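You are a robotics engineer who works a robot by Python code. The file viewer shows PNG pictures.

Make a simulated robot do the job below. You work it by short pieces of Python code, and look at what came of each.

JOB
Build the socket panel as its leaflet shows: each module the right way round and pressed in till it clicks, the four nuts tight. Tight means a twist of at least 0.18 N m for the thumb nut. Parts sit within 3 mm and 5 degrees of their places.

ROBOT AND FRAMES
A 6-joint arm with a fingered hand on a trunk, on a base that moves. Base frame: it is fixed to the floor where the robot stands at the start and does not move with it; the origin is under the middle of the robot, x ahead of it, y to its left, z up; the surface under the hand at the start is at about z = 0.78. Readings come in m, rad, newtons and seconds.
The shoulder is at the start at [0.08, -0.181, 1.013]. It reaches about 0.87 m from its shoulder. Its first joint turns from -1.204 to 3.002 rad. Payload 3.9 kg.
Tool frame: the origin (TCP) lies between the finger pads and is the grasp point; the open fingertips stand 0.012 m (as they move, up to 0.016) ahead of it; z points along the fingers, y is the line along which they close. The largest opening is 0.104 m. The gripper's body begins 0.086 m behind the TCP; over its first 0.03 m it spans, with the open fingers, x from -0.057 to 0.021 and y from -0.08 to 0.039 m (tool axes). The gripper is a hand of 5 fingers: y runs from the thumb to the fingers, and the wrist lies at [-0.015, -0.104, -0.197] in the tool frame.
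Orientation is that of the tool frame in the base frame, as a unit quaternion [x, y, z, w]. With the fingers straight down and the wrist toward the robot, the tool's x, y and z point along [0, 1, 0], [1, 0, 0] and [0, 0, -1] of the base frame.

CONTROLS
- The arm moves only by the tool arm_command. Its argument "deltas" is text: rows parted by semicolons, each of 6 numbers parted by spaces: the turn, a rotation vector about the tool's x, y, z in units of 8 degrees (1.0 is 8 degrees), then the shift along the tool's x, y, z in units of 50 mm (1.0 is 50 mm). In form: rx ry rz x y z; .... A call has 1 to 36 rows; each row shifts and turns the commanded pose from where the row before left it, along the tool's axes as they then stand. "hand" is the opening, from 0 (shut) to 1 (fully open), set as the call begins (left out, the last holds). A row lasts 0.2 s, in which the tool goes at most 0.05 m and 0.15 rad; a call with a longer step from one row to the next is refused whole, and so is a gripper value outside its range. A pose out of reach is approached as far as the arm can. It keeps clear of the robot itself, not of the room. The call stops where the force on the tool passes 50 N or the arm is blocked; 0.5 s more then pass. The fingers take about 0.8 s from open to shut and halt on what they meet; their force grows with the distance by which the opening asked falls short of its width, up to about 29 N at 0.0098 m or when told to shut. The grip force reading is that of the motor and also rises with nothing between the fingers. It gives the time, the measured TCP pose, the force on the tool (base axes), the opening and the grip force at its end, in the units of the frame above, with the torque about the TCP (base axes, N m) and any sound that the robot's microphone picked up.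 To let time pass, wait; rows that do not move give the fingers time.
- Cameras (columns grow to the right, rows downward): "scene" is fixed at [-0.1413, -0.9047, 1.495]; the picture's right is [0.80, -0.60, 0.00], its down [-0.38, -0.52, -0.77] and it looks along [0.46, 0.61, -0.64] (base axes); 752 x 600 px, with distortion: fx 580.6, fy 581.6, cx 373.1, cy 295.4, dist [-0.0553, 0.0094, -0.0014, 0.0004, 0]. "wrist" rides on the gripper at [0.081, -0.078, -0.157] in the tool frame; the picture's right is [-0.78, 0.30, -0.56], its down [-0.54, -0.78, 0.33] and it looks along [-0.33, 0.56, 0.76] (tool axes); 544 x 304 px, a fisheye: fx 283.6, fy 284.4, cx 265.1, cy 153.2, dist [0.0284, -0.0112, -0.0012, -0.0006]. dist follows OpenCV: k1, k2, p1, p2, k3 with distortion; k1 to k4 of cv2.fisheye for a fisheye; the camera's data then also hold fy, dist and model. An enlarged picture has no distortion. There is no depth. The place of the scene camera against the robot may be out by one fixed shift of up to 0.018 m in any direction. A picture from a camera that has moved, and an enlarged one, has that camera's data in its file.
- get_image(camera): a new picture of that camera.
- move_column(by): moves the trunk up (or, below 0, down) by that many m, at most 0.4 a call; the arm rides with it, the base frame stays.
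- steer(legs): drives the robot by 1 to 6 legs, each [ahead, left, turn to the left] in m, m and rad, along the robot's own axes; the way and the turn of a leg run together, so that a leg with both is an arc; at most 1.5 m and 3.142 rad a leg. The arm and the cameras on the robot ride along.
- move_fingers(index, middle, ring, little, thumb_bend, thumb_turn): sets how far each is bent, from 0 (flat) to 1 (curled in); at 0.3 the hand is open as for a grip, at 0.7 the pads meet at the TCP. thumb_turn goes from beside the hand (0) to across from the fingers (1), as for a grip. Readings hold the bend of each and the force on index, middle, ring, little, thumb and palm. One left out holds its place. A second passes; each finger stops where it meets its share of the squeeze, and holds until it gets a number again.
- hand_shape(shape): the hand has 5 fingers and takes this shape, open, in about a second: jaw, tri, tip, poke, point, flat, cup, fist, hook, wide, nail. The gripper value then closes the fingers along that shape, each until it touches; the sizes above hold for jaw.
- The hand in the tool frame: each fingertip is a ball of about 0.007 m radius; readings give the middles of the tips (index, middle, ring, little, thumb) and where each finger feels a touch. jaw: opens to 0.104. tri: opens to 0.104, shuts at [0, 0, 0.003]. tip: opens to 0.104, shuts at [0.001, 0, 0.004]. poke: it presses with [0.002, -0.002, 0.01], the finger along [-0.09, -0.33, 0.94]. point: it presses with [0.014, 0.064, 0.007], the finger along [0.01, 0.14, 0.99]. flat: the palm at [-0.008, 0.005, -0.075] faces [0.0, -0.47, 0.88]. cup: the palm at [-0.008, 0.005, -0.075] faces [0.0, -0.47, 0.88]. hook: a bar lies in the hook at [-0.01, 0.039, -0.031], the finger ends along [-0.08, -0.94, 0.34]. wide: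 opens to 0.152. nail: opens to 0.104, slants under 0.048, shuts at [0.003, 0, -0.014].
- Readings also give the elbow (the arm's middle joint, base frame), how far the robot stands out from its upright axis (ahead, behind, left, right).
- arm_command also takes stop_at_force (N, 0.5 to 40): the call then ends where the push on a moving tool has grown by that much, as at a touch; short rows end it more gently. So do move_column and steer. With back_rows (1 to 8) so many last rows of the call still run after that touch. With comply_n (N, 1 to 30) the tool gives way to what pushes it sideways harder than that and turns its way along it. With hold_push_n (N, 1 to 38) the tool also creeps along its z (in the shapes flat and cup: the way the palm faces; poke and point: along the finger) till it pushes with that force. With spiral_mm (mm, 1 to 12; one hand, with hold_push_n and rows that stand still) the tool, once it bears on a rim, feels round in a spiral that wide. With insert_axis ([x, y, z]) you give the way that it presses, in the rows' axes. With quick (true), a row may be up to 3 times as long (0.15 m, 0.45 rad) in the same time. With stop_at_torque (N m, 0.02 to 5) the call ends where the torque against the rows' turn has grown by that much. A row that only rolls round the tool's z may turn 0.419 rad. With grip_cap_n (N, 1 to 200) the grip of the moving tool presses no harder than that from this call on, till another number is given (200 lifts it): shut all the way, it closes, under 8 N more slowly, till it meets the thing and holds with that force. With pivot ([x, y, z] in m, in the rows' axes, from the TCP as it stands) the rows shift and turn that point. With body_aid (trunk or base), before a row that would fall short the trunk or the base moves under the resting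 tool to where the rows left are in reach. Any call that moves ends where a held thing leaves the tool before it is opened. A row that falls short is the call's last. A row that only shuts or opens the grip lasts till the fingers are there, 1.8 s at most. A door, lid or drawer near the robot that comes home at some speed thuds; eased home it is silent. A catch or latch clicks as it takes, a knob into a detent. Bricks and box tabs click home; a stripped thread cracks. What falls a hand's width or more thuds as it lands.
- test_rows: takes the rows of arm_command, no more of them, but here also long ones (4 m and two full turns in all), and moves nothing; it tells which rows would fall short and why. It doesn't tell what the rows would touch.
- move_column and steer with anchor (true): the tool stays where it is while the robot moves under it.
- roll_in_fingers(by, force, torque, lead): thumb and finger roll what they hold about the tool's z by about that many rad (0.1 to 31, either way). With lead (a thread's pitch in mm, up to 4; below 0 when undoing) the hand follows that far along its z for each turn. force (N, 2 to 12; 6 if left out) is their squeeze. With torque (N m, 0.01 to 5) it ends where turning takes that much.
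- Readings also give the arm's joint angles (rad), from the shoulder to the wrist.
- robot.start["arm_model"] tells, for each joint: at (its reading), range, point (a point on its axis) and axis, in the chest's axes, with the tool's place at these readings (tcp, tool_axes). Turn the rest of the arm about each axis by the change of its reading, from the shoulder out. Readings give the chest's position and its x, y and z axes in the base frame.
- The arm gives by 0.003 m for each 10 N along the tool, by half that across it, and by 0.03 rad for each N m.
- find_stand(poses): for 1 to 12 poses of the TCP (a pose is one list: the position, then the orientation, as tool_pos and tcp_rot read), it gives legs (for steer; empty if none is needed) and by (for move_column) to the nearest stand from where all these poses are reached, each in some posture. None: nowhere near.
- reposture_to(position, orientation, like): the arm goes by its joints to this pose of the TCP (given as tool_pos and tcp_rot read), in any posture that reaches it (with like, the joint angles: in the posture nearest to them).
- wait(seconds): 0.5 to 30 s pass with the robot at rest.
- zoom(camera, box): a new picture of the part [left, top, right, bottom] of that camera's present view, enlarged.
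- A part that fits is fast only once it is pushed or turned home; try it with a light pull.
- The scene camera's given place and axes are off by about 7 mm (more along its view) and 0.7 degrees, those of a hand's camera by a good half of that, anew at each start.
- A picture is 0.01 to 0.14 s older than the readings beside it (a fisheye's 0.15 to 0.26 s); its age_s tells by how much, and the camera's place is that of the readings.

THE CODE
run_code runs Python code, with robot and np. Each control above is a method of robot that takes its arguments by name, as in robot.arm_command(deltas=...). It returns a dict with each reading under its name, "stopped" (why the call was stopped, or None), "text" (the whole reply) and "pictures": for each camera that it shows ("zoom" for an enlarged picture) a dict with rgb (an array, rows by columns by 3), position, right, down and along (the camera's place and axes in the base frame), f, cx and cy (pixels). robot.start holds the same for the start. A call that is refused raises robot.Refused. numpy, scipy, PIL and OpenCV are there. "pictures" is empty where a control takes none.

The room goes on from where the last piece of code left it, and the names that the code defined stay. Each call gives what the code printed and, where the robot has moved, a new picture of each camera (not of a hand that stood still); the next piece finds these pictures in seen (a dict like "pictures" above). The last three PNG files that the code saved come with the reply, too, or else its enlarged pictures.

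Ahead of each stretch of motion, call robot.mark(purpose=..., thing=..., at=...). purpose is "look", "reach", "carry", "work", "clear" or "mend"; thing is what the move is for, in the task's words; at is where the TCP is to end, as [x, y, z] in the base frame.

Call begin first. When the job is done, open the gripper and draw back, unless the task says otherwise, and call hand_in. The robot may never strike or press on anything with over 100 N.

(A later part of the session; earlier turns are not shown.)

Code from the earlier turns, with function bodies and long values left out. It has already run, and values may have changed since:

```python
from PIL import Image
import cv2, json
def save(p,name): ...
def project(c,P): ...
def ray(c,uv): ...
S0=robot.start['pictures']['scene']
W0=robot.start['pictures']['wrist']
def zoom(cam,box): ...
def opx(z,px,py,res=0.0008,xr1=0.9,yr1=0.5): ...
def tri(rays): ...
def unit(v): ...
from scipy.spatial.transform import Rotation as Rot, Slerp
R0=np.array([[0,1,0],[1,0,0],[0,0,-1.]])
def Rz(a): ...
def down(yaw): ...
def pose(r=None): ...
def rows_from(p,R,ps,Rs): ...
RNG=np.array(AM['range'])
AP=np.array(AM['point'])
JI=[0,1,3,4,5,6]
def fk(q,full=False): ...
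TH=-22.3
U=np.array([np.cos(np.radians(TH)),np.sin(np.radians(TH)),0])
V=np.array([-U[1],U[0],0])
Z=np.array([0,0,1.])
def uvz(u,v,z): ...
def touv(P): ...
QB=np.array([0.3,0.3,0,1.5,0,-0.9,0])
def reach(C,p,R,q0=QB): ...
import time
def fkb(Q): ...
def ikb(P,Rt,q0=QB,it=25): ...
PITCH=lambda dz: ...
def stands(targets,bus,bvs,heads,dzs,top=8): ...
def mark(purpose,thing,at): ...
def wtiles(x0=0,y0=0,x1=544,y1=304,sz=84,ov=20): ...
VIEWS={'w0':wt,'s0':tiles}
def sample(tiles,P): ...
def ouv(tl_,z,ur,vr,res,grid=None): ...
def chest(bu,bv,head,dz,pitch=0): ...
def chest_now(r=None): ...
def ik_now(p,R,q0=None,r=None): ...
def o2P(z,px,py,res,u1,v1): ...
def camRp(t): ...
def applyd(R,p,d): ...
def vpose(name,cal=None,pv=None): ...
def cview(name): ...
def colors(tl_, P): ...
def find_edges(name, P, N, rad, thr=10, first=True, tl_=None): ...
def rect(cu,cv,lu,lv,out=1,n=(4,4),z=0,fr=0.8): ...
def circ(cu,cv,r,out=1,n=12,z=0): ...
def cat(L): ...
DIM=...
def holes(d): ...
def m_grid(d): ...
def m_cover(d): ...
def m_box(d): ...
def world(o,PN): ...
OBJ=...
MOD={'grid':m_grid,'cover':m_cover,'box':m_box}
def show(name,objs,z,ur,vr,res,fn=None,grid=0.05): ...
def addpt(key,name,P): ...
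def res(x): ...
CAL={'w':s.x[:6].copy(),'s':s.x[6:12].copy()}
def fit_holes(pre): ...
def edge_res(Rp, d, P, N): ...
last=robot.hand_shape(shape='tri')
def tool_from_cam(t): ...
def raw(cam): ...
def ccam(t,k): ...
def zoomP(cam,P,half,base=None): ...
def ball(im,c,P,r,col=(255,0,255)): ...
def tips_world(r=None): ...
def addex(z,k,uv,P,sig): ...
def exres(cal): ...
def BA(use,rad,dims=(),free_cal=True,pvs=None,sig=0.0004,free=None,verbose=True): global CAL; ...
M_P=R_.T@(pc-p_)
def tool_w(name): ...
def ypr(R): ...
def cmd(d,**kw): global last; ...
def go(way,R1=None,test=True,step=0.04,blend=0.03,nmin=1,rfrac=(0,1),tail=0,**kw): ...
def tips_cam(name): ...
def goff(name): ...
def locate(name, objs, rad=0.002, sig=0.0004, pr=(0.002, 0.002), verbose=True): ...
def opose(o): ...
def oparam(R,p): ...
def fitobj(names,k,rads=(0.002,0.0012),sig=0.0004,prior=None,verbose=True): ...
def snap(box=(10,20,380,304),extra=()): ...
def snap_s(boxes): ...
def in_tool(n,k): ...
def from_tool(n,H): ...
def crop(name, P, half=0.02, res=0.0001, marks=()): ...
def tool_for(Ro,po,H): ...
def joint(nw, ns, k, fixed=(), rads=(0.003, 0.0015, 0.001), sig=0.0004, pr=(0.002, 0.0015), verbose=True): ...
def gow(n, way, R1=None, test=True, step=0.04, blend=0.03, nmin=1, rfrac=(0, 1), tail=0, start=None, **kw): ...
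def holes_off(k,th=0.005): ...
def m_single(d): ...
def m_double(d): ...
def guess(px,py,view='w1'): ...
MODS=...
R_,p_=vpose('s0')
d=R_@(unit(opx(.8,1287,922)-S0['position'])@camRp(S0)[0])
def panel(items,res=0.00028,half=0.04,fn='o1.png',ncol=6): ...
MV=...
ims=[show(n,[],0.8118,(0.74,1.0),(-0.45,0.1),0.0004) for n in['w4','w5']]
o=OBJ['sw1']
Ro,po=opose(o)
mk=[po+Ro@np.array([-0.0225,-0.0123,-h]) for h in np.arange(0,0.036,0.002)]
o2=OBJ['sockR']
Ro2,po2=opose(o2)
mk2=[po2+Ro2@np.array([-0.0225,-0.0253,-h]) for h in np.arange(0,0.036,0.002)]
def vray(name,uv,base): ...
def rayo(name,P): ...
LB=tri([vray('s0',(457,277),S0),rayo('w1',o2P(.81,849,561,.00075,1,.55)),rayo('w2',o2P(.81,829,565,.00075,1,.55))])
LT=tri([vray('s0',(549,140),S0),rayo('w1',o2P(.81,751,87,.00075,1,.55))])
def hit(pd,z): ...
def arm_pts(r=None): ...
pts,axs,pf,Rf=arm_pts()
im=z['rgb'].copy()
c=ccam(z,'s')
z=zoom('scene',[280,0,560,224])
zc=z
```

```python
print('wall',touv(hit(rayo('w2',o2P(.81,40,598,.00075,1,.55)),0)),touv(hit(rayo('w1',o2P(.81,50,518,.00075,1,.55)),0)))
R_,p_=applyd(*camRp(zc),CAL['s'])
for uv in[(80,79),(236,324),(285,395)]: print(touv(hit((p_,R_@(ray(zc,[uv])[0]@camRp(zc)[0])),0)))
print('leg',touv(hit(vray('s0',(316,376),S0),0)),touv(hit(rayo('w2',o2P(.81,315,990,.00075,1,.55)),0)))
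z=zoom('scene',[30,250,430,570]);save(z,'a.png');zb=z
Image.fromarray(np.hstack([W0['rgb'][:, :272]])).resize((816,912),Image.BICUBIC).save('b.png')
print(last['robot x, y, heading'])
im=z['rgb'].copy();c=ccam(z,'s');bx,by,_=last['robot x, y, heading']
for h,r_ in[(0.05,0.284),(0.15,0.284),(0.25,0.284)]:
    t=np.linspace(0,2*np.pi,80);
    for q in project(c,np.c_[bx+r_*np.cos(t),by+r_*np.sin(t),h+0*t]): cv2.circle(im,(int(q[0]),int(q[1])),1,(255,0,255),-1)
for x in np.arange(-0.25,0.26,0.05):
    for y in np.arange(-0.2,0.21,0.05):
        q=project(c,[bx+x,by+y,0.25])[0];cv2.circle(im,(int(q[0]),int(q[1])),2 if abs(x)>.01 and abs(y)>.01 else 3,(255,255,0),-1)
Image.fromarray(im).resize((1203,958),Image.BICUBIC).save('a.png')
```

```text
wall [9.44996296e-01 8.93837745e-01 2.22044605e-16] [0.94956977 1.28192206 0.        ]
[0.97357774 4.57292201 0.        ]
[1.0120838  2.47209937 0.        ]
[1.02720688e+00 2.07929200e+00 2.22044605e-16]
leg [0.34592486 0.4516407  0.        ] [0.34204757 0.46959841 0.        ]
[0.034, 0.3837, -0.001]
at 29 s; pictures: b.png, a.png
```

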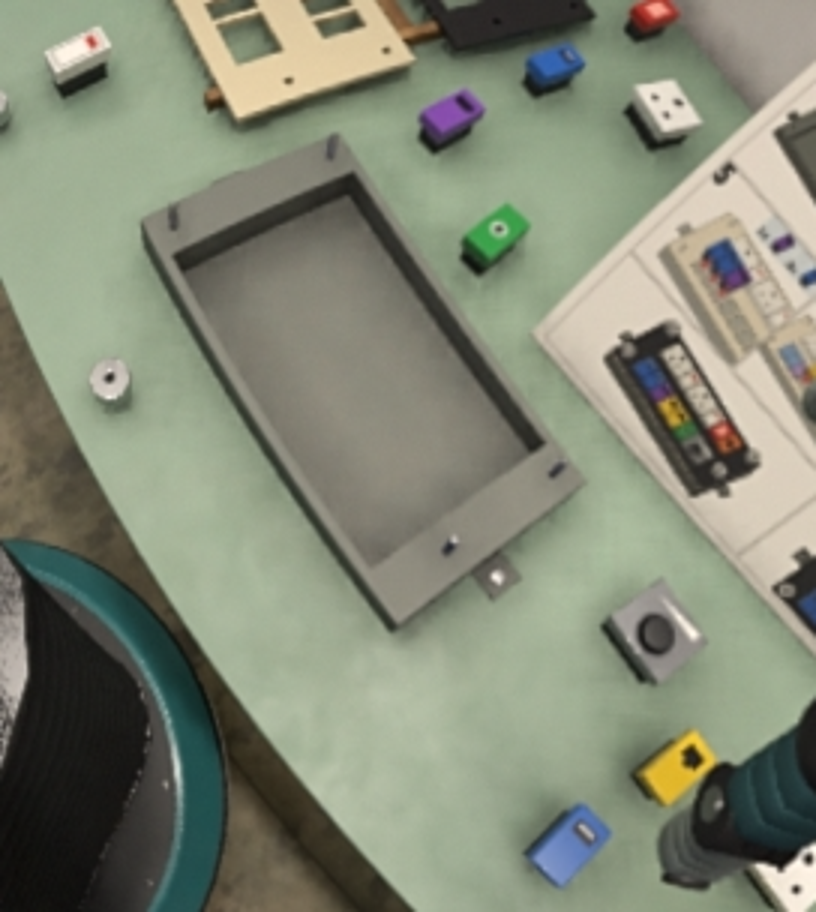

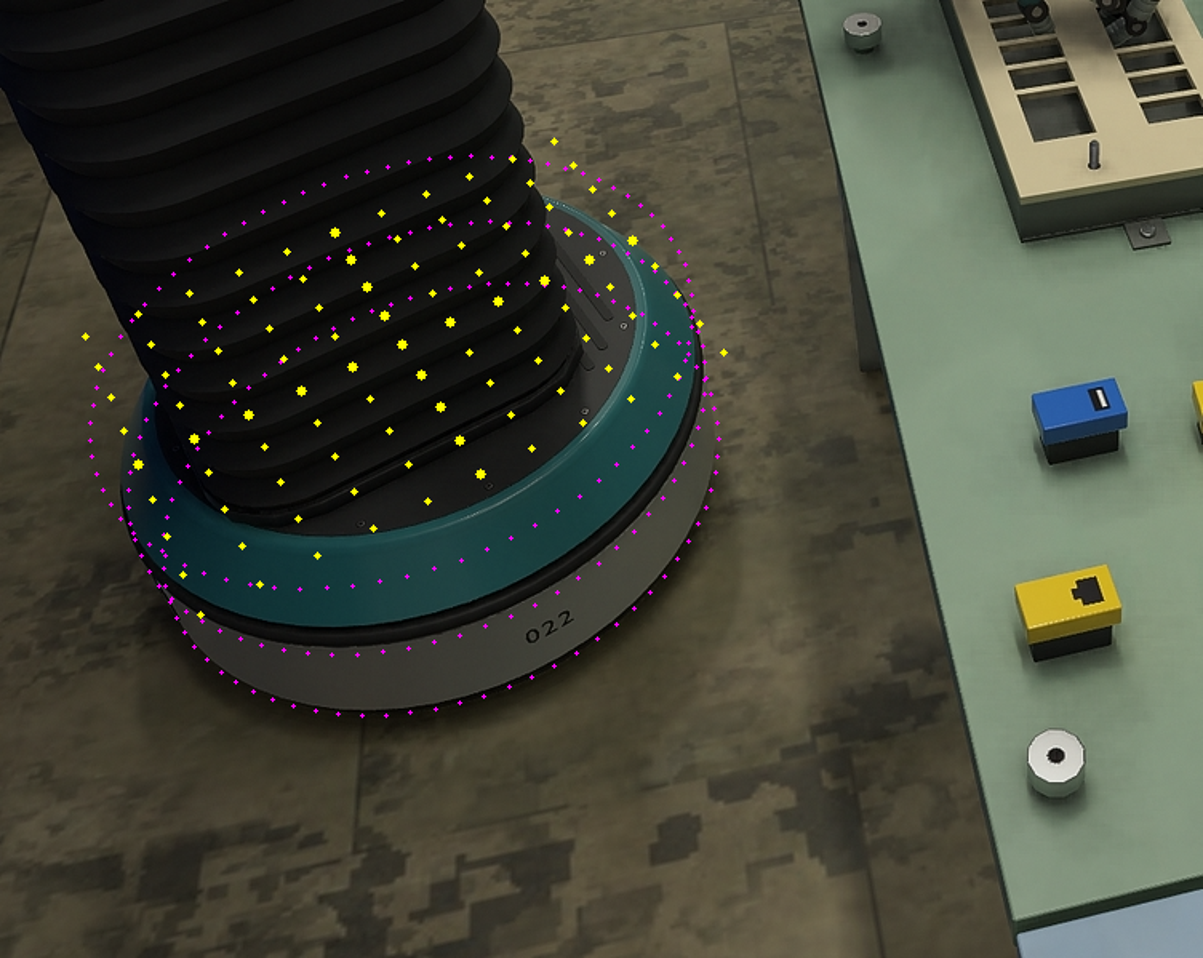

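```python
LBL=uvz(0.587,-0.079,0.781);LTL=uvz(0.736,-0.067,1.045);LBR=uvz(0.617,-0.497,0.781)
Le1=unit(LBR-LBL);Le2=unit((LTL-LBL)-((LTL-LBL)@Le1)*Le1);LW=np.linalg.norm(LBR-LBL);LH=(LTL-LBL)@Le2
def d_leaf(P):
    d=P-LBL;a=np.clip(d@Le1,0,LW);b=np.clip(d@Le2,0,LH);return np.linalg.norm(d-a[...,None]*Le1-b[...,None]*Le2,axis=-1)-0.002
def d_wall(P): return 0.939+0.0075*(P@V)-P@U
def d_table(P): return np.where(P@U>0.25,P[...,2]-0.78,1.)
def hand_sph(op):
    h=op/2+0.007
    L=[([0,h,0.004],.0075),([0,-h,0.003],.008),([0,h+0.013,-0.012],.009),([0,min(h+0.022,0.064),-0.04],.01),([0,-h-0.006,-0.022],.01),([0,-h-0.008,-0.05],.012),([0,-0.045,-0.08],.018),
       ([-0.012,min(h+0.022,0.064),-0.04],.01),([-0.03,0.03,-0.04],.011),([-0.046,0.02,-0.04],.011),([-0.03,0.0,-0.045],.011),([-0.042,-0.003,-0.05],.011)]
    for x in(-0.042,-0.018,0.006):
        for y,z in[(0.03,-0.075),(0.005,-0.095),(-0.022,-0.112)]: L.append(([x,y,z],.017))
    L+=[([-0.015,-0.05,-0.125],.036),([-0.015,-0.071,-0.153],.04),([0.081,-0.08,-0.16],.025),([0.045,-0.075,-0.155],.02)]
    return np.array([a for a,b in L]),np.array([b for a,b in L])
def body_sph(Cp,CR,Q,op=0.04):
    p,R,pts,axs=fkb(Q);w=lambda X:Cp[:,None]+np.einsum('nij,nkj->nki',CR,X)
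    HP,HR=hand_sph(op);S=[p[:,None]+np.einsum('nij,kj->nki',R,HP)];r=list(HR)
    for t,rr in[(0,.045),(.2,.038),(.35,.028),(.5,.028),(.62,.028),(.75,.036),(.87,.04)]: S.append((pts[:,3]*(1-t)+pts[:,4]*t)[:,None]);r.append(rr)
    for s_ in(-0.015,0.015): S.append((pts[:,4]+s_*axs[:,4])[:,None]);r.append(0.043)
    S.append(pts[:,2][:,None]);r.append(0.062)
    for t in(.3,.6,.8): S.append((pts[:,1]*(1-t)+pts[:,2]*t)[:,None]);r.append(.045)
    return w(np.concatenate(S,1)),np.array(r)
def clearance(Cp,CR,Q,op=0.04):
    S,r=body_sph(Cp,CR,Q,op)
    return (d_leaf(S)-r).min(1),(d_wall(S)-r).min(1),(d_table(S[:,2:])-r[2:]).min(1)
def ikb(P,Rt,q0=QB,it=25,fam=None):
    N=len(P);Q=np.tile(q0,(N,1)).astype(float) if np.ndim(q0)==1 else q0.copy();famA=Q[:,1]>1.57
    for i in range(it):
        pp,RR,pts,axs=fkb(Q)
        e=np.concatenate([P-pp,0.3*Rot.from_matrix(Rt@RR.transpose(0,2,1)).as_rotvec()],1)
        J=np.concatenate([np.cross(axs,pp[:,None]-pts),0.3*axs],2).transpose(0,2,1)
        dq=np.einsum('nji,nj->ni',J,np.linalg.solve(J@J.transpose(0,2,1)+1e-4*np.eye(6),e[...,None])[...,0])
        dq*=np.minimum(1,0.4/np.maximum(np.abs(dq).max(1),1e-9))[:,None];Q[:,JI]+=dq
        Q=np.clip(Q,RNG[:,0],RNG[:,1]);Q[:,1]=np.where(famA,np.maximum(Q[:,1],1.62),np.minimum(Q[:,1],1.52))
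    err=np.linalg.norm(e,axis=1)
    m=np.minimum(Q-RNG[:,0],RNG[:,1]-Q)[:,JI].min(1)
    m=np.minimum(m,np.minimum(np.abs(1.57-Q[:,1])-0.1,Q[:,3]-0.3));m=np.minimum(m,np.abs(Q[:,5])-0.1)
    m[err>1e-3]=-err[err>1e-3]
    return Q,m,pts
COL=np.array([[0.15,0.11],[0.11,0.16],[-0.17,0.16],[-0.225,0.1]]);COL=np.r_[COL,COL*[1,-1]]
def bumax(head,gap=0.03): return 0.292-gap-(np.c_[COL,np.zeros(8)]@Rz(head).T@U).max()
def grasp_R(yaw,tilt,tx=0):
    # yaw from the table's u; tilt about the pinch axis (tool y); tx about tool x
    return down(TH+yaw)@Rot.from_euler('y',tilt,degrees=True).as_matrix()@Rot.from_euler('x',tx,degrees=True).as_matrix()
SEEDS={'B':np.array([0.5,0.6,0,1.2,0,-0.9,0]),'Bf':np.array([0.5,0.6,0,1.2,0,0.9,0]),'A':np.array([-0.5,2.2,0,1.0,0,-0.9,0]),'Af':np.array([-0.5,2.2,0,1.0,0,0.9,0]),'B2':np.array([-0.2,1.1,0,1.2,1.5,-0.9,0]),'B3':np.array([-0.2,1.1,0,1.2,-1.5,-0.9,0]),'A2':np.array([-0.5,2.2,0,1.0,1.5,-0.9,0]),'A3':np.array([-0.5,2.2,0,1.0,-1.5,-0.9,0])}
def search(P,oris,heads,bvs,dzs,op=0.04,top=12,seeds=('B','Bf','A','Af'),backs=(0,)):
    C=[(h,bumax(h)-bk,bv,dz,o,s) for h in heads for bk in backs for bv in bvs for dz in dzs for o in oris for s in seeds]
    CC=[chest(bu,bv,h,dz) for h,bu,bv,dz,o,s in C];Cp=np.array([c[0] for c in CC]);CR=np.array([c[1] for c in CC]);Ro={o:grasp_R(*o) for o in oris}
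    Rt=np.array([Ro[c[4]] for c in C])
    W_=P+Rt@np.array([-0.015,-0.104,-0.197]);sh=Cp+CR@AP[1];keep=np.linalg.norm(W_-sh,axis=1)<0.67
    C=[c for c,k in zip(C,keep) if k];Cp=Cp[keep];CR=CR[keep];Rt=Rt[keep]
    Q,m,_=ikb(np.einsum('nji,nj->ni',CR,P-Cp),CR.transpose(0,2,1)@Rt,np.array([SEEDS[c[5]] for c in C]),30)
    cl=np.array(clearance(Cp,CR,Q,op)).T;sc=np.where(m>0.08,np.minimum(cl[:,:2].min(1),cl[:,2]+0.02),-1)
    seen_={}
    for i in np.argsort(-sc):
        key=(C[i][4][0],Q[i,1]>1.57)
        if sc[i]<-0.03 or seen_.get(key,0)>=3: continue
        seen_[key]=seen_.get(key,0)+1
        print('head %d bu %.3f bv %.2f dz %.2f'%C[i][:4],C[i][4],'q',Q[i,JI].round(2),'m %.2f'%m[i],'leaf/wall/table',cl[i].round(3))
OBJ['sw2']=np.array([0.880,-0.2365,0.8118,0]);MOD['sw2']=m_single
t=time.time()
oris=[(y,t_) for y in(-90,0,90) for t_ in(-45,-30,-20,-10,0,10,20,30,45)]
search(uvz(0.88,-0.236,0.812),oris,[-20,10,30,50,68,85,100],np.arange(-0.25,0.2,0.07),[0.18,0.25,0.32]);print(time.time()-t)
```

```text
head 85 bu 0.059 bv -0.04 dz 0.18 (0, -45) q [ 2.88  2.18  0.53 -1.81 -0.39 -0.06] m 0.09 leaf/wall/table [-0.014 -0.002  0.031]
head 68 bu 0.101 bv -0.18 dz 0.25 (-90, 10) q [-0.86  1.26  1.    1.3  -1.17  2.72] m 0.21 leaf/wall/table [-0.006 -0.019  0.035]
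head 68 bu 0.101 bv -0.04 dz 0.25 (-90, 10) q [-0.98  1.14  0.4  -1.46  0.93 -1.15] m 0.10 leaf/wall/table [ 0.004 -0.019  0.035]
head 68 bu 0.101 bv -0.18 dz 0.25 (-90, 10) q [-0.65  1.24  0.5  -1.81  1.17 -0.92] m 0.20 leaf/wall/table [ 0.004 -0.019  0.035]
head 50 bu 0.076 bv -0.18 dz 0.18 (0, -45) q [ 0.06  0.93  0.95 -0.01 -1.35  0.76] m 0.54 leaf/wall/table [-0.021 -0.002  0.031]
head 50 bu 0.076 bv -0.25 dz 0.18 (0, -45) q [ 0.39  0.77  0.72 -0.27 -1.32  0.67] m 0.42 leaf/wall/table [-0.021 -0.002  0.031]
head 50 bu 0.076 bv 0.10 dz 0.25 (0, -45) q [-0.43  0.99  0.52  0.25 -0.62  0.93] m 0.22 leaf/wall/table [-0.022 -0.002  0.031]
head 30 bu 0.068 bv -0.25 dz 0.18 (90, -30) q [ 0.56  0.87  0.45 -1.62  0.88  1.13] m 0.15 leaf/wall/table [-0.024  0.027  0.033]
head 50 bu 0.076 bv -0.25 dz 0.18 (90, -10) q [ 0.09  1.25  0.59  1.96 -1.07 -1.54] m 0.22 leaf/wall/table [-0.024  0.008  0.035]
head 30 bu 0.068 bv -0.25 dz 0.18 (90, -20) q [ 0.83  0.79  0.52  1.13 -1.11 -1.61] m 0.22 leaf/wall/table [-0.025  0.017  0.034]
6.4356043338775635
at 29 s; pictures: none, as the robot has not moved
```

```python
def d_mod(P,k):
    Ro,po=opose(OBJ[k]);d=(P-po)@Ro+[0,0,0.016];h=np.array([0.0225,0.0253 if MOD[k] is m_double else 0.0123,0.016])
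    return np.linalg.norm(np.maximum(np.abs(d)-h,0),axis=-1)
def chestb(X):
    h=np.radians(X[:,0]);c,s=np.cos(h),np.sin(h);CR=np.zeros((len(X),3,3));CR[:,0,0]=c;CR[:,0,1]=-s;CR[:,1,0]=s;CR[:,1,1]=c;CR[:,2,2]=1
    bm=0.292-0.03-np.einsum('nij,kj,i->nk',CR,np.c_[COL,np.zeros(8)],U).max(1)
    bv=X[:,2]
    for lv in(0.46,-0.52,-0.63):   # table legs
        dv=np.abs(bv-lv);bm=np.where(dv<0.34,np.minimum(bm,0.355-np.sqrt(np.maximum(0.34**2-dv**2,0))),bm)
    bu=bm-X[:,1]
    Cp=bu[:,None]*U+bv[:,None]*V+CR@np.array([-0.0315,-0.004,1.0318])+X[:,3:4]*Z
    return Cp,CR,bu
def Rb_(X): return Rot.from_euler('z',TH+X[:,4:5],degrees=True).as_matrix()@R0@Rot.from_euler('YX',X[:,5:7],degrees=True).as_matrix()
def evalX(X,P,seed,obst,op):
    Cp,CR,bu=chestb(X);Rt=Rb_(X)
    Q,m,_=ikb(np.einsum('nji,nj->ni',CR,P-Cp),CR.transpose(0,2,1)@Rt,seed,18)
    S,r=body_sph(Cp,CR,Q,op)
    cl=[(d_leaf(S)-r).min(1),(d_wall(S)-r).min(1),(d_table(S[:,2:])-r[2:]).min(1)]+[(d_mod(S,k)-r).min(1) for k in obst]
    cl=np.array(cl).T;w=np.array([0,0.008,0.015]+[0.01]*len(obst))
    sc=(cl+w).min(1)+np.minimum(m-0.2,0)*np.where(m<0,1,0.2)-0.1*(m<0)
    return sc,Q,m,cl,bu
def opt(P,lo,hi,seed,obst=(),op=0.036,N=500,it=14,rs=0,label=''):
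    rs=np.random.RandomState(rs);lo=np.array(lo,float);hi=np.array(hi,float);X=lo+rs.rand(N*3,7)*(hi-lo)
    sc,Q,m,cl,bu=evalX(X,P,seed,obst,op)
    for i in range(it):
        top=np.argsort(-sc)[:25];Xt,Qt=X[top],Q[top];j=rs.randint(0,25,N)
        Xn=np.clip(Xt[j]+rs.randn(N,7)*(hi-lo)*0.12*0.8**i,lo,hi);X=np.r_[Xt,Xn]
        sc,Q,m,cl,bu=evalX(X,P,np.r_[Qt,Qt[j]],obst,op)
    i=np.argmax(sc);print(label,'sc %.3f head %.0f bu %.3f bv %.2f dz %.2f ori'%(sc[i],X[i,0],bu[i],X[i,2],X[i,3]),X[i,4:].round(0),'q',Q[i,JI].round(2),'m %.2f'%m[i],cl[i].round(3))
    return X[i],Q[i]
t=time.time()
for yaw,tl,th in[(0,-70,0),(-90,-20,60)]:
  for tx in(5,25):
    for sd in('B','Bf'):
        opt(uvz(0.88,-0.236,0.81),[-30,0,-0.3,0.1,yaw,tl,-tx],[110,0.1,0.4,0.32,yaw,th,tx],SEEDS[sd],['orange','red'],0.052 if yaw==0 else 0.034,label='sw2 %d %d %s'%(yaw,tx,sd))
print(time.time()-t)
```

```text
sw2 0 5 B sc -0.000 head 49 bu 0.072 bv 0.25 dz 0.10 ori [  0. -69.   1.] q [-0.85  1.14  0.53  0.3  -0.69  0.93] m 0.23 [ 0.001 -0.008 -0.014  0.017  0.162]
sw2 0 5 Bf sc 0.000 head 50 bu 0.073 bv 0.26 dz 0.10 ori [  0. -68.   0.] q [-0.92  1.12  0.51  0.34 -0.62  0.98] m 0.21 [ 0.002 -0.008 -0.01   0.02   0.163]
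sw2 0 25 B sc -0.000 head 58 bu 0.076 bv 0.20 dz 0.14 ori [  0. -70.   1.] q [-0.9   1.    0.51  0.32 -0.72  1.02] m 0.21 [-0.    -0.008 -0.015  0.016  0.161]
sw2 0 25 Bf sc -0.017 head 31 bu 0.053 bv 0.06 dz 0.18 ori [  0. -70.  -6.] q [ 0.49  0.89  0.51  2.48  0.91 -2.77] m 0.21 [-0.017 -0.003 -0.02   0.023  0.178]
sw2 -90 5 B sc -0.007 head 68 bu 0.092 bv -0.16 dz 0.25 ori [-90.  11.   2.] q [-0.95  1.27  0.99  1.36 -1.05  2.71] m 0.20 [-0.006 -0.014  0.031  0.095  0.276]
sw2 -90 5 Bf sc -0.019 head 24 bu 0.065 bv -0.19 dz 0.10 ori [-90.  23.  -5.] q [ 1.06  0.58  0.53  2.61  1.56 -1.13] m 0.23 [-0.019  0.018  0.035  0.088  0.241]
sw2 -90 25 B sc 0.016 head 53 bu 0.079 bv 0.24 dz 0.10 ori [-90.  26. -25.] q [-0.94  1.18  0.51  0.96 -0.95  2.55] m 0.21 [0.016 0.008 0.027 0.047 0.168]
sw2 -90 25 Bf sc -0.014 head 23 bu 0.070 bv 0.08 dz 0.11 ori [-90.  28. -25.] q [ 0.8   0.85  0.51  2.55  1.4  -1.06] m 0.21 [-0.014  0.013  0.026  0.046  0.164]
45.409921169281006
at 29 s; pictures: none, as the robot has not moved
```

```python
for q4 in(0.035,0.2,0.3,0.4,0.5,0.7):
    p,R,pts,axs=fk(np.array([0,0,0,q4,0,0,0.]),True);print(q4,np.linalg.norm(pts[4]-pts[1]).round(4),pts[2:5].round(3).tolist())
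GAP=0.02
def chestb(X):
    h=np.radians(X[:,0]);c,s=np.cos(h),np.sin(h);CR=np.zeros((len(X),3,3));CR[:,0,0]=c;CR[:,0,1]=-s;CR[:,1,0]=s;CR[:,1,1]=c;CR[:,2,2]=1
    bm=0.292-GAP-np.einsum('nij,kj,i->nk',CR,np.c_[COL,np.zeros(8)],U).max(1)
    bv=X[:,2]
    for lv in(0.46,-0.52,-0.63):
        dv=np.abs(bv-lv);bm=np.where(dv<0.33,np.minimum(bm,0.355-np.sqrt(np.maximum(0.33**2-dv**2,0))),bm)
    bu=bm-X[:,1]
    Cp=bu[:,None]*U+bv[:,None]*V+CR@np.array([-0.0315,-0.004,1.0318])+X[:,3:4]*Z
    return Cp,CR,bu
def evalX(X,P,seed,obst,op):
    Cp,CR,bu=chestb(X);Rt=Rb_(X)
    Q,m,_=ikb(np.einsum('nji,nj->ni',CR,P-Cp),CR.transpose(0,2,1)@Rt,seed,14 if np.ndim(seed)>1 else 25)
    S,r=body_sph(Cp,CR,Q,op)
    cl=[(d_leaf(S)-r).min(1),(d_wall(S)-r).min(1),(d_table(S[:,2:])-r[2:]).min(1)]+[(d_mod(S,k)-r).min(1) for k in obst]
    cl=np.array(cl).T;w=np.array([0,0.006,0.015]+[0.01]*len(obst))
    sc=(cl+w).min(1)+np.minimum(m-0.1,0)*np.where(m<0,1,0.2)-0.1*(m<0)
    return sc,Q,m,cl,bu
t=time.time()
for yaw,tl,th,t0,t1 in[(90,-40,10,0,15),(-90,0,50,0,15),(-90,0,50,-20,0),(-90,0,50,-32,0)]:
    for sd in('B','Bf','A'):
        opt(uvz(0.88,-0.236,0.811),[-30,0,-0.5,0.1,yaw,tl,t0],[110,0.1,0.4,0.32,yaw,th,t1],SEEDS[sd],['orange','red'],0.034,N=300,it=12,label='sw2 %d %s'%(yaw,sd))
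print(time.time()-t)
```

```text
0.035 0.638 [[0.069, -0.179, -0.329], [0.042, -0.179, -0.427], [0.05, -0.241, -0.633]]
0.2 0.6398 [[0.069, -0.179, -0.329], [0.059, -0.179, -0.43], [0.1, -0.241, -0.632]]
0.3 0.6388 [[0.069, -0.179, -0.329], [0.069, -0.179, -0.431], [0.13, -0.241, -0.628]]
0.4 0.6363 [[0.069, -0.179, -0.329], [0.079, -0.179, -0.43], [0.159, -0.242, -0.62]]
0.5 0.6322 [[0.069, -0.179, -0.329], [0.089, -0.179, -0.429], [0.188, -0.241, -0.609]]
0.7 0.6193 [[0.069, -0.179, -0.329], [0.109, -0.179, -0.423], [0.241, -0.241, -0.58]]
sw2 90 B sc 0.017 head 68 bu 0.111 bv -0.29 dz 0.28 ori [ 90. -15.  12.] q [-0.87  1.32  0.82  2.74 -0.5  -1.63] m 0.12 [0.017 0.011 0.026 0.073 0.296]
sw2 90 Bf sc 0.015 head 64 bu 0.097 bv -0.29 dz 0.24 ori [ 90. -12.   6.] q [-0.73  1.36  0.7   2.75 -0.7  -1.69] m 0.11 [0.016 0.009 0.03  0.078 0.299]
sw2 90 A sc -0.019 head 86 bu 0.058 bv -0.35 dz 0.15 ori [ 90. -18.   6.] q [ 2.8   1.89  0.42 -0.51 -1.3  -1.97] m 0.12 [-0.019  0.014  0.03   0.078  0.3  ]
sw2 -90 B sc -0.001 head 68 bu 0.111 bv -0.18 dz 0.28 ori [-90.  13.   9.] q [-1.02  1.26  1.12  1.32 -0.87  2.86] m 0.13 [-0.001 -0.007  0.028  0.099  0.307]
sw2 -90 Bf sc 0.004 head 67 bu 0.111 bv -0.21 dz 0.24 ori [-90.  15.   3.] q [-0.93  1.37  0.76 -1.63  1.04 -0.65] m 0.10 [ 0.004 -0.002  0.032  0.095  0.277]
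sw2 -90 A sc -0.005 head 48 bu 0.084 bv -0.25 dz 0.13 ori [-90.  12.  12.] q [-1.04  1.98  1.2   1.84 -0.98  2.7 ] m 0.11 [-0.004 -0.011  0.026  0.1    0.314]
sw2 -90 B sc 0.009 head 56 bu 0.090 bv 0.24 dz 0.12 ori [-90.  21. -20.] q [-0.91  1.11  0.4   1.08 -0.86  2.36] m 0.10 [0.012 0.003 0.031 0.062 0.186]
sw2 -90 Bf sc -0.014 head 16 bu 0.085 bv 0.27 dz 0.10 ori [-90.  42. -20.] q [ 0.7   1.02  0.42  2.73  0.94 -0.94] m 0.12 [-0.014  0.042  0.023  0.051  0.181]
sw2 -90 A sc 0.033 head 69 bu 0.106 bv 0.19 dz 0.13 ori [-90.  30. -16.] q [ 2.85  2.15  0.56 -1.97 -0.52  1.8 ] m 0.12 [0.033 0.028 0.032 0.065 0.195]
sw2 -90 B sc 0.028 head 58 bu 0.084 bv 0.25 dz 0.11 ori [-90.  34. -29.] q [-0.95  1.05  0.43  0.83 -0.91  2.77] m 0.13 [0.028 0.023 0.025 0.035 0.157]
sw2 -90 Bf sc 0.004 head 29 bu 0.074 bv 0.22 dz 0.10 ori [-90.  43. -31.] q [ 0.47  1.11  0.41  2.76  1.16 -0.71] m 0.11 [0.004 0.039 0.022 0.027 0.146]
sw2 -90 A sc 0.039 head 80 bu 0.057 bv 0.06 dz 0.10 ori [-90.  35. -23.] q [ 2.84  2.16  0.54 -2.25 -0.69  2.22] m 0.13 [0.039 0.034 0.028 0.048 0.172]
26.08187985420227
at 29 s; pictures: none, as the robot has not moved
```

```python
t=time.time()
for y0,y1,t0,t1,b0,b1 in[(20,120,-15,0,-1.1,-0.5),(-20,200,0,15,-0.6,0.1),(-200,-20,0,15,-0.6,0.1)]:
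    for sd in('B','Bf','A','Af'):
        opt(uvz(0.871,-0.316,0.795),[-30,0,b0,0.1,y0,-50,t0],[120,0.1,b1,0.32,y1,50,t1],SEEDS[sd],[],0.034,N=300,it=12,label='nut %s'%(sd))
print(time.time()-t)
```

```text
nut B sc 0.009 head 60 bu 0.029 bv -0.57 dz 0.11 ori [ 20.  50. -10.] q [ 0.03  1.22  0.65  2.36 -0.43 -0.15] m 0.25 [ 0.01   0.003 -0.004]
nut Bf sc 0.012 head 59 bu 0.028 bv -0.58 dz 0.10 ori [ 22.  50. -15.] q [ 0.    1.21  0.78  2.29 -0.3  -0.08] m 0.20 [ 0.012  0.006 -0.003]
nut A sc -0.021 head 92 bu 0.024 bv -0.56 dz 0.10 ori [20. 25. -4.] q [ 2.8   1.88  0.4  -0.4  -0.98 -0.53] m 0.10 [-0.021  0.001  0.019]
nut Af sc -0.029 head 101 bu 0.007 bv -0.53 dz 0.13 ori [ 90. -50.  -6.] q [ 2.54  2.34  0.41 -2.64  1.02  0.44] m 0.11 [-0.029  0.053  0.016]
nut B sc 0.003 head 61 bu 0.097 bv -0.24 dz 0.17 ori [83. -0. 13.] q [-0.75  1.38  0.4   2.71 -1.13 -1.58] m 0.09 [0.005 0.002 0.009]
nut Bf sc 0.002 head 68 bu 0.108 bv -0.24 dz 0.26 ori [-20. -15.  15.] q [-1.04  1.26  0.99  1.44 -0.7   1.39] m 0.11 [ 0.002 -0.004  0.008]
nut A sc -0.018 head 76 bu 0.079 bv -0.29 dz 0.13 ori [110. -22.   6.] q [ 2.73  1.92  0.45 -0.4  -1.61 -2.45] m 0.15 [-0.018  0.036  0.014]
nut Af sc -0.007 head 52 bu 0.087 bv -0.31 dz 0.11 ori [-19. -21.  10.] q [-1.03  1.82  0.75 -1.29  1.   -2.19] m 0.12 [-0.007 -0.001  0.011]
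nut B sc 0.007 head 67 bu 0.109 bv -0.27 dz 0.25 ori [-39. -10.  14.] q [-1.05  1.34  1.02  1.55 -0.79  1.7 ] m 0.10 [0.008 0.001 0.009]
nut Bf sc 0.007 head 67 bu 0.110 bv -0.24 dz 0.25 ori [-49.  -4.  12.] q [-1.05  1.23  0.61 -1.22  0.75 -1.87] m 0.10 [0.007 0.001 0.01 ]
nut A sc -0.018 head 90 bu 0.060 bv -0.22 dz 0.10 ori [-64.  -2.   5.] q [ 2.52  2.05  0.41 -1.3  -1.16  1.02] m 0.11 [-0.018 -0.009  0.015]
nut Af sc -0.007 head 49 bu 0.085 bv -0.30 dz 0.11 ori [-74.   4.  12.] q [-0.97  1.81  0.78 -1.18  1.07 -1.26] m 0.14 [-0.007 -0.013  0.01 ]
36.3457133769989
at 29 s; pictures: none, as the robot has not moved
```

```python
import re
p,R=pose();bx,by,bh=last['robot x, y, heading']
def probe(xw,zw,yw=-0.24):
    Rt=down(0);tcp=np.array([bx+xw,by+yw,zw])-Rt@np.array([-0.015,-0.104,-0.197])
    tx=robot.test_rows(deltas=rows_from(p,R,[tcp],[Rt]))['text'].split('\n')[0]
    if tx.startswith('every') or 'another posture' in tx: return '0'
    m=re.search(r'in reach with the trunk moved by (-?[\d.]+) m',tx)
    return m.group(1) if m else '-'
t=time.time()
for zw in(1.3,1.2,1.1,1.0,0.9):
    print(zw,[(round(x,2),probe(x,zw)) for x in np.arange(0.6,0.87,0.03)],round(time.time()-t))
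```

```text
1.3 [(np.float64(0.6), '0'), (np.float64(0.63), '0'), (np.float64(0.66), '-0.2'), (np.float64(0.69), '-'), (np.float64(0.72), '-'), (np.float64(0.75), '-'), (np.float64(0.78), '-'), (np.float64(0.81), '-'), (np.float64(0.84), '-'), (np.float64(0.87), '-')] 3
1.2 [(np.float64(0.6), '0'), (np.float64(0.63), '0'), (np.float64(0.66), '-0.1'), (np.float64(0.69), '-0.3'), (np.float64(0.72), '-'), (np.float64(0.75), '-'), (np.float64(0.78), '-'), (np.float64(0.81), '-'), (np.float64(0.84), '-'), (np.float64(0.87), '-')] 5
1.1 [(np.float64(0.6), '0'), (np.float64(0.63), '-0.2'), (np.float64(0.66), '-0.25'), (np.float64(0.69), '-0.25'), (np.float64(0.72), '-0.35'), (np.float64(0.75), '-'), (np.float64(0.78), '-'), (np.float64(0.81), '-'), (np.float64(0.84), '-'), (np.float64(0.87), '-')] 8
1.0 [(np.float64(0.6), '-0.15'), (np.float64(0.63), '-0.2'), (np.float64(0.66), '-0.3'), (np.float64(0.69), '-0.35'), (np.float64(0.72), '-0.3'), (np.float64(0.75), '-0.4'), (np.float64(0.78), '-'), (np.float64(0.81), '-'), (np.float64(0.84), '-'), (np.float64(0.87), '-')] 11
0.9 [(np.float64(0.6), '-0.2'), (np.float64(0.63), '-0.25'), (np.float64(0.66), '-0.3'), (np.float64(0.69), '-0.35'), (np.float64(0.72), '-0.4'), (np.float64(0.75), '-0.4'), (np.float64(0.78), '-'), (np.float64(0.81), '-'), (np.float64(0.84), '-'), (np.float64(0.87), '-')] 15
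at 29 s; pictures: scene, wrist
```

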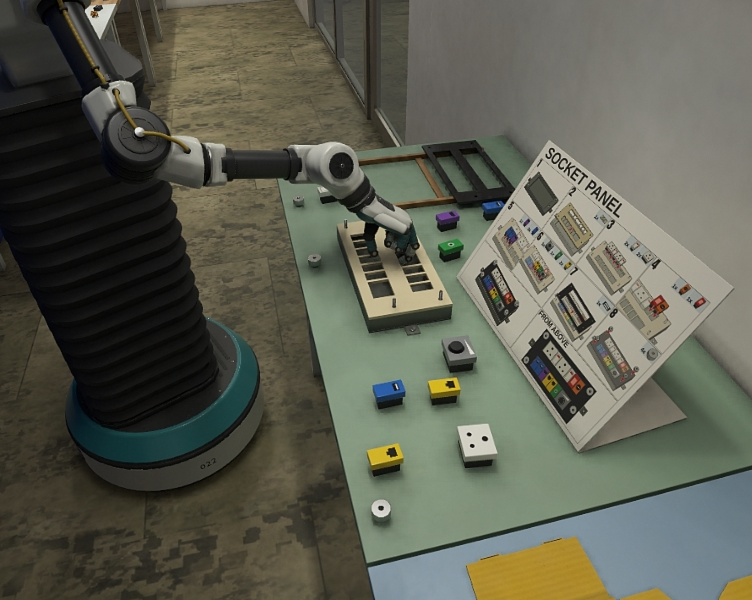

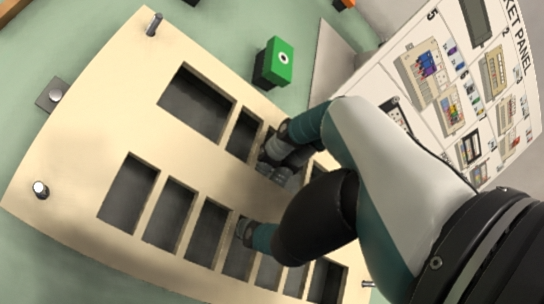

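```python
PITCH=lambda dz:np.maximum(0,(0.3-dz)/0.3*15.5)
def chestb(X):
    h=np.radians(X[:,0]);c,s=np.cos(h),np.sin(h);CR=np.zeros((len(X),3,3));CR[:,0,0]=c;CR[:,0,1]=-s;CR[:,1,0]=s;CR[:,1,1]=c;CR[:,2,2]=1
    bm=0.292-GAP-np.einsum('nij,kj,i->nk',CR,np.c_[COL,np.zeros(8)],U).max(1)
    bv=X[:,2]
    for lv in(0.46,-0.52,-0.63):
        dv=np.abs(bv-lv);bm=np.where(dv<0.33,np.minimum(bm,0.355-np.sqrt(np.maximum(0.33**2-dv**2,0))),bm)
    bu=bm-X[:,1];pt=np.radians(PITCH(X[:,3]))
    off=np.c_[-0.0315+0.274*np.sin(pt),-0.004+0*pt,1.0318+X[:,3]-0.274*(1-np.cos(pt))]
    Cp=bu[:,None]*U+bv[:,None]*V+np.einsum('nij,nj->ni',CR,off)
    return Cp,CR@Rot.from_euler('y',pt[:,None]).as_matrix(),bu
SEEDS['C']=np.array([2.7,2.1,0,0.7,-2,-0.6,1.8]);SEEDS['D']=np.array([-0.8,1.3,0,0.8,2.7,-0.5,-1.6])
t=time.time()
for yaw,tl,th,t0,t1,sds in[(90,-40,10,0,15,('B','D','A')),(-90,0,50,-15,0,('B','Bf','A','C')),(-90,0,50,-30,0,('B','Bf','A','C')),(0,-60,0,-8,8,('B','Bf','A','C'))]:
    for sd in sds:
        opt(uvz(0.88,-0.236,0.811),[-30,0,-0.5,-0.12,yaw,tl,t0],[110,0.1,0.4,0.32,yaw,th,t1],SEEDS[sd],['orange','red'],0.034 if yaw else 0.052,N=300,it=12,label='sw2 %d %s'%(yaw,sd))
print(time.time()-t)
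```

```text
sw2 90 B sc 0.017 head 67 bu 0.111 bv -0.29 dz 0.28 ori [ 90. -15.  14.] q [-0.87  1.34  0.86  2.66 -0.45 -1.54] m 0.13 [0.017 0.011 0.024 0.071 0.294]
sw2 90 D sc 0.017 head 67 bu 0.110 bv -0.28 dz 0.28 ori [ 90. -15.  14.] q [-0.89  1.33  0.83  2.75 -0.49 -1.63] m 0.11 [0.017 0.011 0.025 0.072 0.295]
sw2 90 A sc 0.011 head 47 bu 0.083 bv -0.33 dz 0.13 ori [90. -7. 14.] q [-1.02  1.81  0.77  0.03  0.83  1.42] m 0.13 [0.011 0.005 0.024 0.071 0.295]
sw2 -90 B sc 0.027 head 16 bu 0.052 bv 0.29 dz -0.12 ori [-90.  26. -12.] q [ 1.63  1.15  0.42 -0.39 -1.2   1.44] m 0.12 [0.028 0.021 0.025 0.076 0.203]
sw2 -90 Bf sc -0.016 head 38 bu 0.041 bv -0.20 dz 0.12 ori [-90.  17. -14.] q [ 1.1   0.84  0.48  2.67  1.65 -1.15] m 0.18 [-0.016 -0.004  0.034  0.074  0.205]
sw2 -90 A sc 0.012 head 14 bu 0.036 bv 0.28 dz -0.06 ori [-90.  21. -15.] q [-0.95  2.09  0.43  1.88 -0.92  1.91] m 0.13 [0.012 0.007 0.034 0.072 0.201]
sw2 -90 C sc 0.035 head 76 bu 0.085 bv 0.08 dz 0.03 ori [-90.  30. -15.] q [ 2.85  2.05  0.65 -1.56 -0.76  1.49] m 0.12 [0.035 0.029 0.033 0.068 0.185]
sw2 -90 B sc 0.042 head 14 bu 0.050 bv 0.33 dz -0.04 ori [-90.  38. -25.] q [ 1.11  1.08  0.4  -0.46 -0.99  2.05] m 0.10 [0.044 0.037 0.027 0.041 0.162]
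sw2 -90 Bf sc 0.039 head 7 bu 0.034 bv 0.34 dz -0.11 ori [-90.  40. -30.] q [ 1.7   1.04  0.43  2.38  1.03 -1.42] m 0.13 [0.039 0.035 0.024 0.03  0.144]
sw2 -90 A sc 0.041 head 13 bu 0.029 bv 0.35 dz -0.12 ori [-90.  38. -26.] q [-0.81  1.99  0.46  1.45 -0.82  2.34] m 0.16 [0.043 0.036 0.026 0.039 0.161]
sw2 -90 C sc 0.044 head 74 bu 0.094 bv 0.16 dz 0.02 ori [-90.  36. -21.] q [ 2.68  2.18  0.5  -1.57 -0.66  1.75] m 0.20 [0.044 0.039 0.029 0.052 0.177]
sw2 0 B sc 0.004 head -16 bu 0.060 bv 0.30 dz -0.06 ori [  0. -58.  -8.] q [ 1.49  0.42  0.59 -0.48 -0.75 -0.46] m 0.29 [ 0.005 -0.002  0.007  0.041  0.181]
sw2 0 Bf sc 0.005 head -9 bu 0.057 bv 0.32 dz -0.06 ori [  0. -60.  -8.] q [ 1.37  0.61  0.68 -0.38 -0.75 -0.47] m 0.38 [ 0.009 -0.001 -0.006  0.041  0.181]
sw2 0 A sc 0.005 head 71 bu 0.097 bv 0.12 dz -0.09 ori [  0. -54.  -8.] q [ 2.78  1.92  0.93 -0.64 -0.83 -1.34] m 0.19 [ 0.014 -0.001  0.004  0.043  0.156]
sw2 0 C sc 0.005 head 88 bu 0.013 bv -0.06 dz -0.04 ori [  0. -60.  -8.] q [ 2.56  2.11  0.43 -1.32 -0.55 -0.37] m 0.13 [ 0.007 -0.001  0.01   0.041  0.181]
46.51695513725281
at 29 s; pictures: none, as the robot has not moved
```

```python
t=time.time()
for y0,y1,t0,t1,b0,b1 in[(0,120,-15,0,-1.1,-0.5),(-20,200,0,15,-0.6,0.1),(-200,-20,0,15,-0.6,0.1),(-120,0,-15,0,-0.1,0.4)]:
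    for sd in('B','Bf','A','D' if b0<-0.5 else 'C'):
        opt(uvz(0.871,-0.316,0.795),[-30,0,b0,-0.12,y0,-50,t0],[120,0.1,b1,0.32,y1,50,t1],SEEDS[sd],[],0.034,N=300,it=12,label='nut %s'%(sd))
print(time.time()-t)
```

```text
nut B sc 0.016 head 65 bu 0.105 bv -0.87 dz -0.02 ori [ 15.  46. -14.] q [ 0.57  1.07  1.23  0.39 -0.7   1.63] m 0.40 [0.016 0.01  0.001]
nut Bf sc 0.033 head 68 bu 0.091 bv -0.85 dz -0.08 ori [105. -30. -13.] q [ 1.17  1.24  0.84  1.33 -1.16 -1.25] m 0.23 [0.035 0.039 0.018]
nut A sc 0.014 head 57 bu 0.080 bv -0.82 dz -0.12 ori [12. 47. -9.] q [-0.07  1.87  1.37  0.8  -0.34  2.29] m 0.20 [ 0.016  0.008 -0.   ]
nut D sc 0.032 head 63 bu 0.084 bv -0.83 dz 0.00 ori [107. -37. -13.] q [ 0.96  1.07  0.88  1.34 -0.94 -1.42] m 0.40 [0.033 0.046 0.017]
nut B sc 0.010 head 17 bu 0.084 bv -0.33 dz -0.06 ori [ 4. 48.  4.] q [ 0.6   1.26  1.62  1.5  -0.9   0.87] m 0.21 [ 0.01   0.004 -0.005]
nut Bf sc 0.012 head 43 bu 0.023 bv -0.60 dz -0.04 ori [ 6. 47.  0.] q [ 0.56  1.23  1.35  1.11 -0.75  1.16] m 0.24 [ 0.012  0.006 -0.003]
nut A sc 0.026 head 24 bu 0.078 bv -0.34 dz -0.09 ori [137. -50.   1.] q [-0.12  1.77  1.05 -0.06  1.2   0.32] m 0.10 [0.026 0.038 0.013]
nut D sc 0.011 head 23 bu 0.079 bv -0.34 dz -0.05 ori [140. -50.   6.] q [ 0.71  1.33  1.33  2.06 -1.31 -2.13] m 0.14 [0.011 0.039 0.011]
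nut B sc 0.007 head 68 bu 0.108 bv -0.25 dz 0.26 ori [-40. -10.  14.] q [-1.02  1.27  0.96  1.59 -0.74  1.61] m 0.13 [0.008 0.001 0.008]
nut Bf sc -0.008 head 17 bu 0.078 bv -0.09 dz -0.05 ori [-39. -48.   3.] q [ 1.48  0.6   0.47 -0.76 -1.72  0.41] m 0.17 [-0.008 -0.014  0.013]
nut A sc -0.001 head 48 bu 0.084 bv -0.32 dz 0.15 ori [-48. -11.  10.] q [-1.05  1.98  1.11  1.92 -0.91  1.8 ] m 0.11 [-0.    -0.007  0.012]
nut D sc 0.000 head 65 bu 0.099 bv -0.20 dz 0.22 ori [-36. -18.  13.] q [-1.06  1.36  0.91  1.68 -0.83  1.41] m 0.09 [ 0.002 -0.004  0.009]
nut B sc -0.015 head 39 bu 0.078 bv 0.08 dz 0.12 ori [-96.  11. -10.] q [-0.42  1.36  0.73  1.01 -1.22  2.23] m 0.11 [-0.015 -0.02   0.021]
nut Bf sc -0.007 head 11 bu 0.079 bv -0.04 dz -0.05 ori [-45. -50.  -4.] q [ 1.52  0.54  0.41 -0.88 -1.63  0.44] m 0.11 [-0.007 -0.013  0.015]
nut A sc 0.027 head 61 bu 0.100 bv 0.06 dz -0.11 ori [-53. -15. -15.] q [ 2.72  1.77  0.63 -1.21 -1.04  0.15] m 0.10 [0.027 0.021 0.018]
nut C sc 0.028 head 64 bu 0.105 bv 0.04 dz -0.11 ori [-52. -15. -15.] q [ 2.8   1.78  0.71 -1.24 -1.02  0.09] m 0.11 [0.028 0.022 0.018]
46.67705202102661
at 29 s; pictures: none, as the robot has not moved
```

```python
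_fe=find_edges
def find_edges(name,P,N,rad,thr=10,first=True,tl_=None):
    tl_=tl_ or cview(name);L=np.linalg.norm(N,axis=1);Nn=N/L[:,None]
    g,d,off=_fe(name,P,Nn,rad,thr,first,tl_)
    v=tl_[0]['position']-P;v/=np.linalg.norm(v,axis=1,keepdims=True)
    return g&((L<1.5)|((v*Nn).sum(1)>0.22)),d,off
DIM.update(bl=0.0385,b1=0.0204,mh=0.032,ch=0.012)
def m_mod(d,w,b):
    A=rect(0,0,d['ml'],w,1,(8,5 if w<0.03 else 8),fr=0.75);B=rect(0,0,d['bl'],b,2,(7,5 if w<0.03 else 8),z=-d['mh'],fr=0.75)
    C=rect(0,0,d['ml']+0.0002,w+0.0002,2,(5,3 if w<0.03 else 5),z=-d['ch'],fr=0.7)
    return cat([A,B,C])
def m_single(d): return m_mod(d,d['m1'],d['b1'])
def m_double(d): return m_mod(d,d['m2'],d['b1']+0.026)
DOUBLE={'sockF','sockR','dim'}
for k in list(MV)+['sw2']: MOD[k]=m_double if k in DOUBLE else m_single
MV['sw2']=['w4','w5']
BA({n:[k for k in MV if n in MV[k] and k not in('yel2','orange','blue2','sw2')] for n in['w0','w1','w2','s1']},0.0015,['ml','m1','m2','bl','b1','mh','ch'],free_cal=False,pvs=[])
ims=[]
for n,k in[('s1','sw1'),('s1','sockR'),('s1','yel1'),('w0','green'),('w0','purple'),('w0','sw1')]:
    P=world(OBJ[k],MOD[k](DIM))[0];ims.append(crop(n,opose(OBJ[k])[1]-0.014*Z,0.036,0.00014,P)[:510,:510])
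Image.fromarray(np.vstack([np.hstack(ims[:3]),np.hstack(ims[3:])])).save('a.png')
```

```text
{('w0', 'sw1'): (38, 0.49), ('w0', 'red'): (46, 0.2), ('w0', 'blue1'): (46, 0.21), ('w0', 'purple'): (46, 0.15), ('w0', 'green'): (34, 0.24), ('w0', 'sockF'): (57, 0.34), ('w0', 'dim'): (45, 0.6), ('w1', 'sw1'): (38, 0.32), ('w1', 'red'): (46, 0.21), ('w1', 'blue1'): (46, 0.15), ('w1', 'purple'): (46, 0.18), ('w1', 'green'): (34, 0.15), ('w1', 'sockF'): (57, 0.26), ('w1', 'dim'): (45, 0.36), ('w1', 'yel1'): (26, 0.17), ('w1', 'sockR'): (57, 0.2), ('w2', 'sw1'): (34, 0.5), ('w2', 'blue1'): (34, 0.87), ('w2', 'purple'): (34, 0.31), ('w2', 'green'): (46, 0.18), ('w2', 'sockF'): (45, 1.02), ('s1', 'sw1'): (38, 0.44), ('s1', 'purple'): (46, 0.26), ('s1', 'green'): (46, 0.29), ('s1', 'dim'): (57, 0.22), ('s1', 'yel1'): (38, 0.18), ('s1', 'sockR'): (44, 0.14)}
blue1 [0.7411 0.109  0.8115 1.8434]
dim [ 0.513  -0.2844  0.812  -4.3782]
green [ 5.98100e-01 -8.90000e-03  8.11900e-01  1.18899e+01]
purple [0.6282 0.0945 0.8119 8.1528]
red [0.882  0.135  0.8111 2.9188]
sockF [ 0.8105  0.0338  0.8112 -7.0698]
sockR [ 0.4747 -0.4586  0.812  -8.0294]
sw1 [0.4023 0.2713 0.8119 4.3952]
yel1 [ 0.4635 -0.3537  0.812  -5.5207]
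{'ml': 0.04461, 'm1': 0.02453, 'm2': 0.05057, 'bl': 0.03817, 'b1': 0.02033, 'mh': 0.03174, 'ch': 0.01208}
{}
at 29 s; pictures: a.png
```

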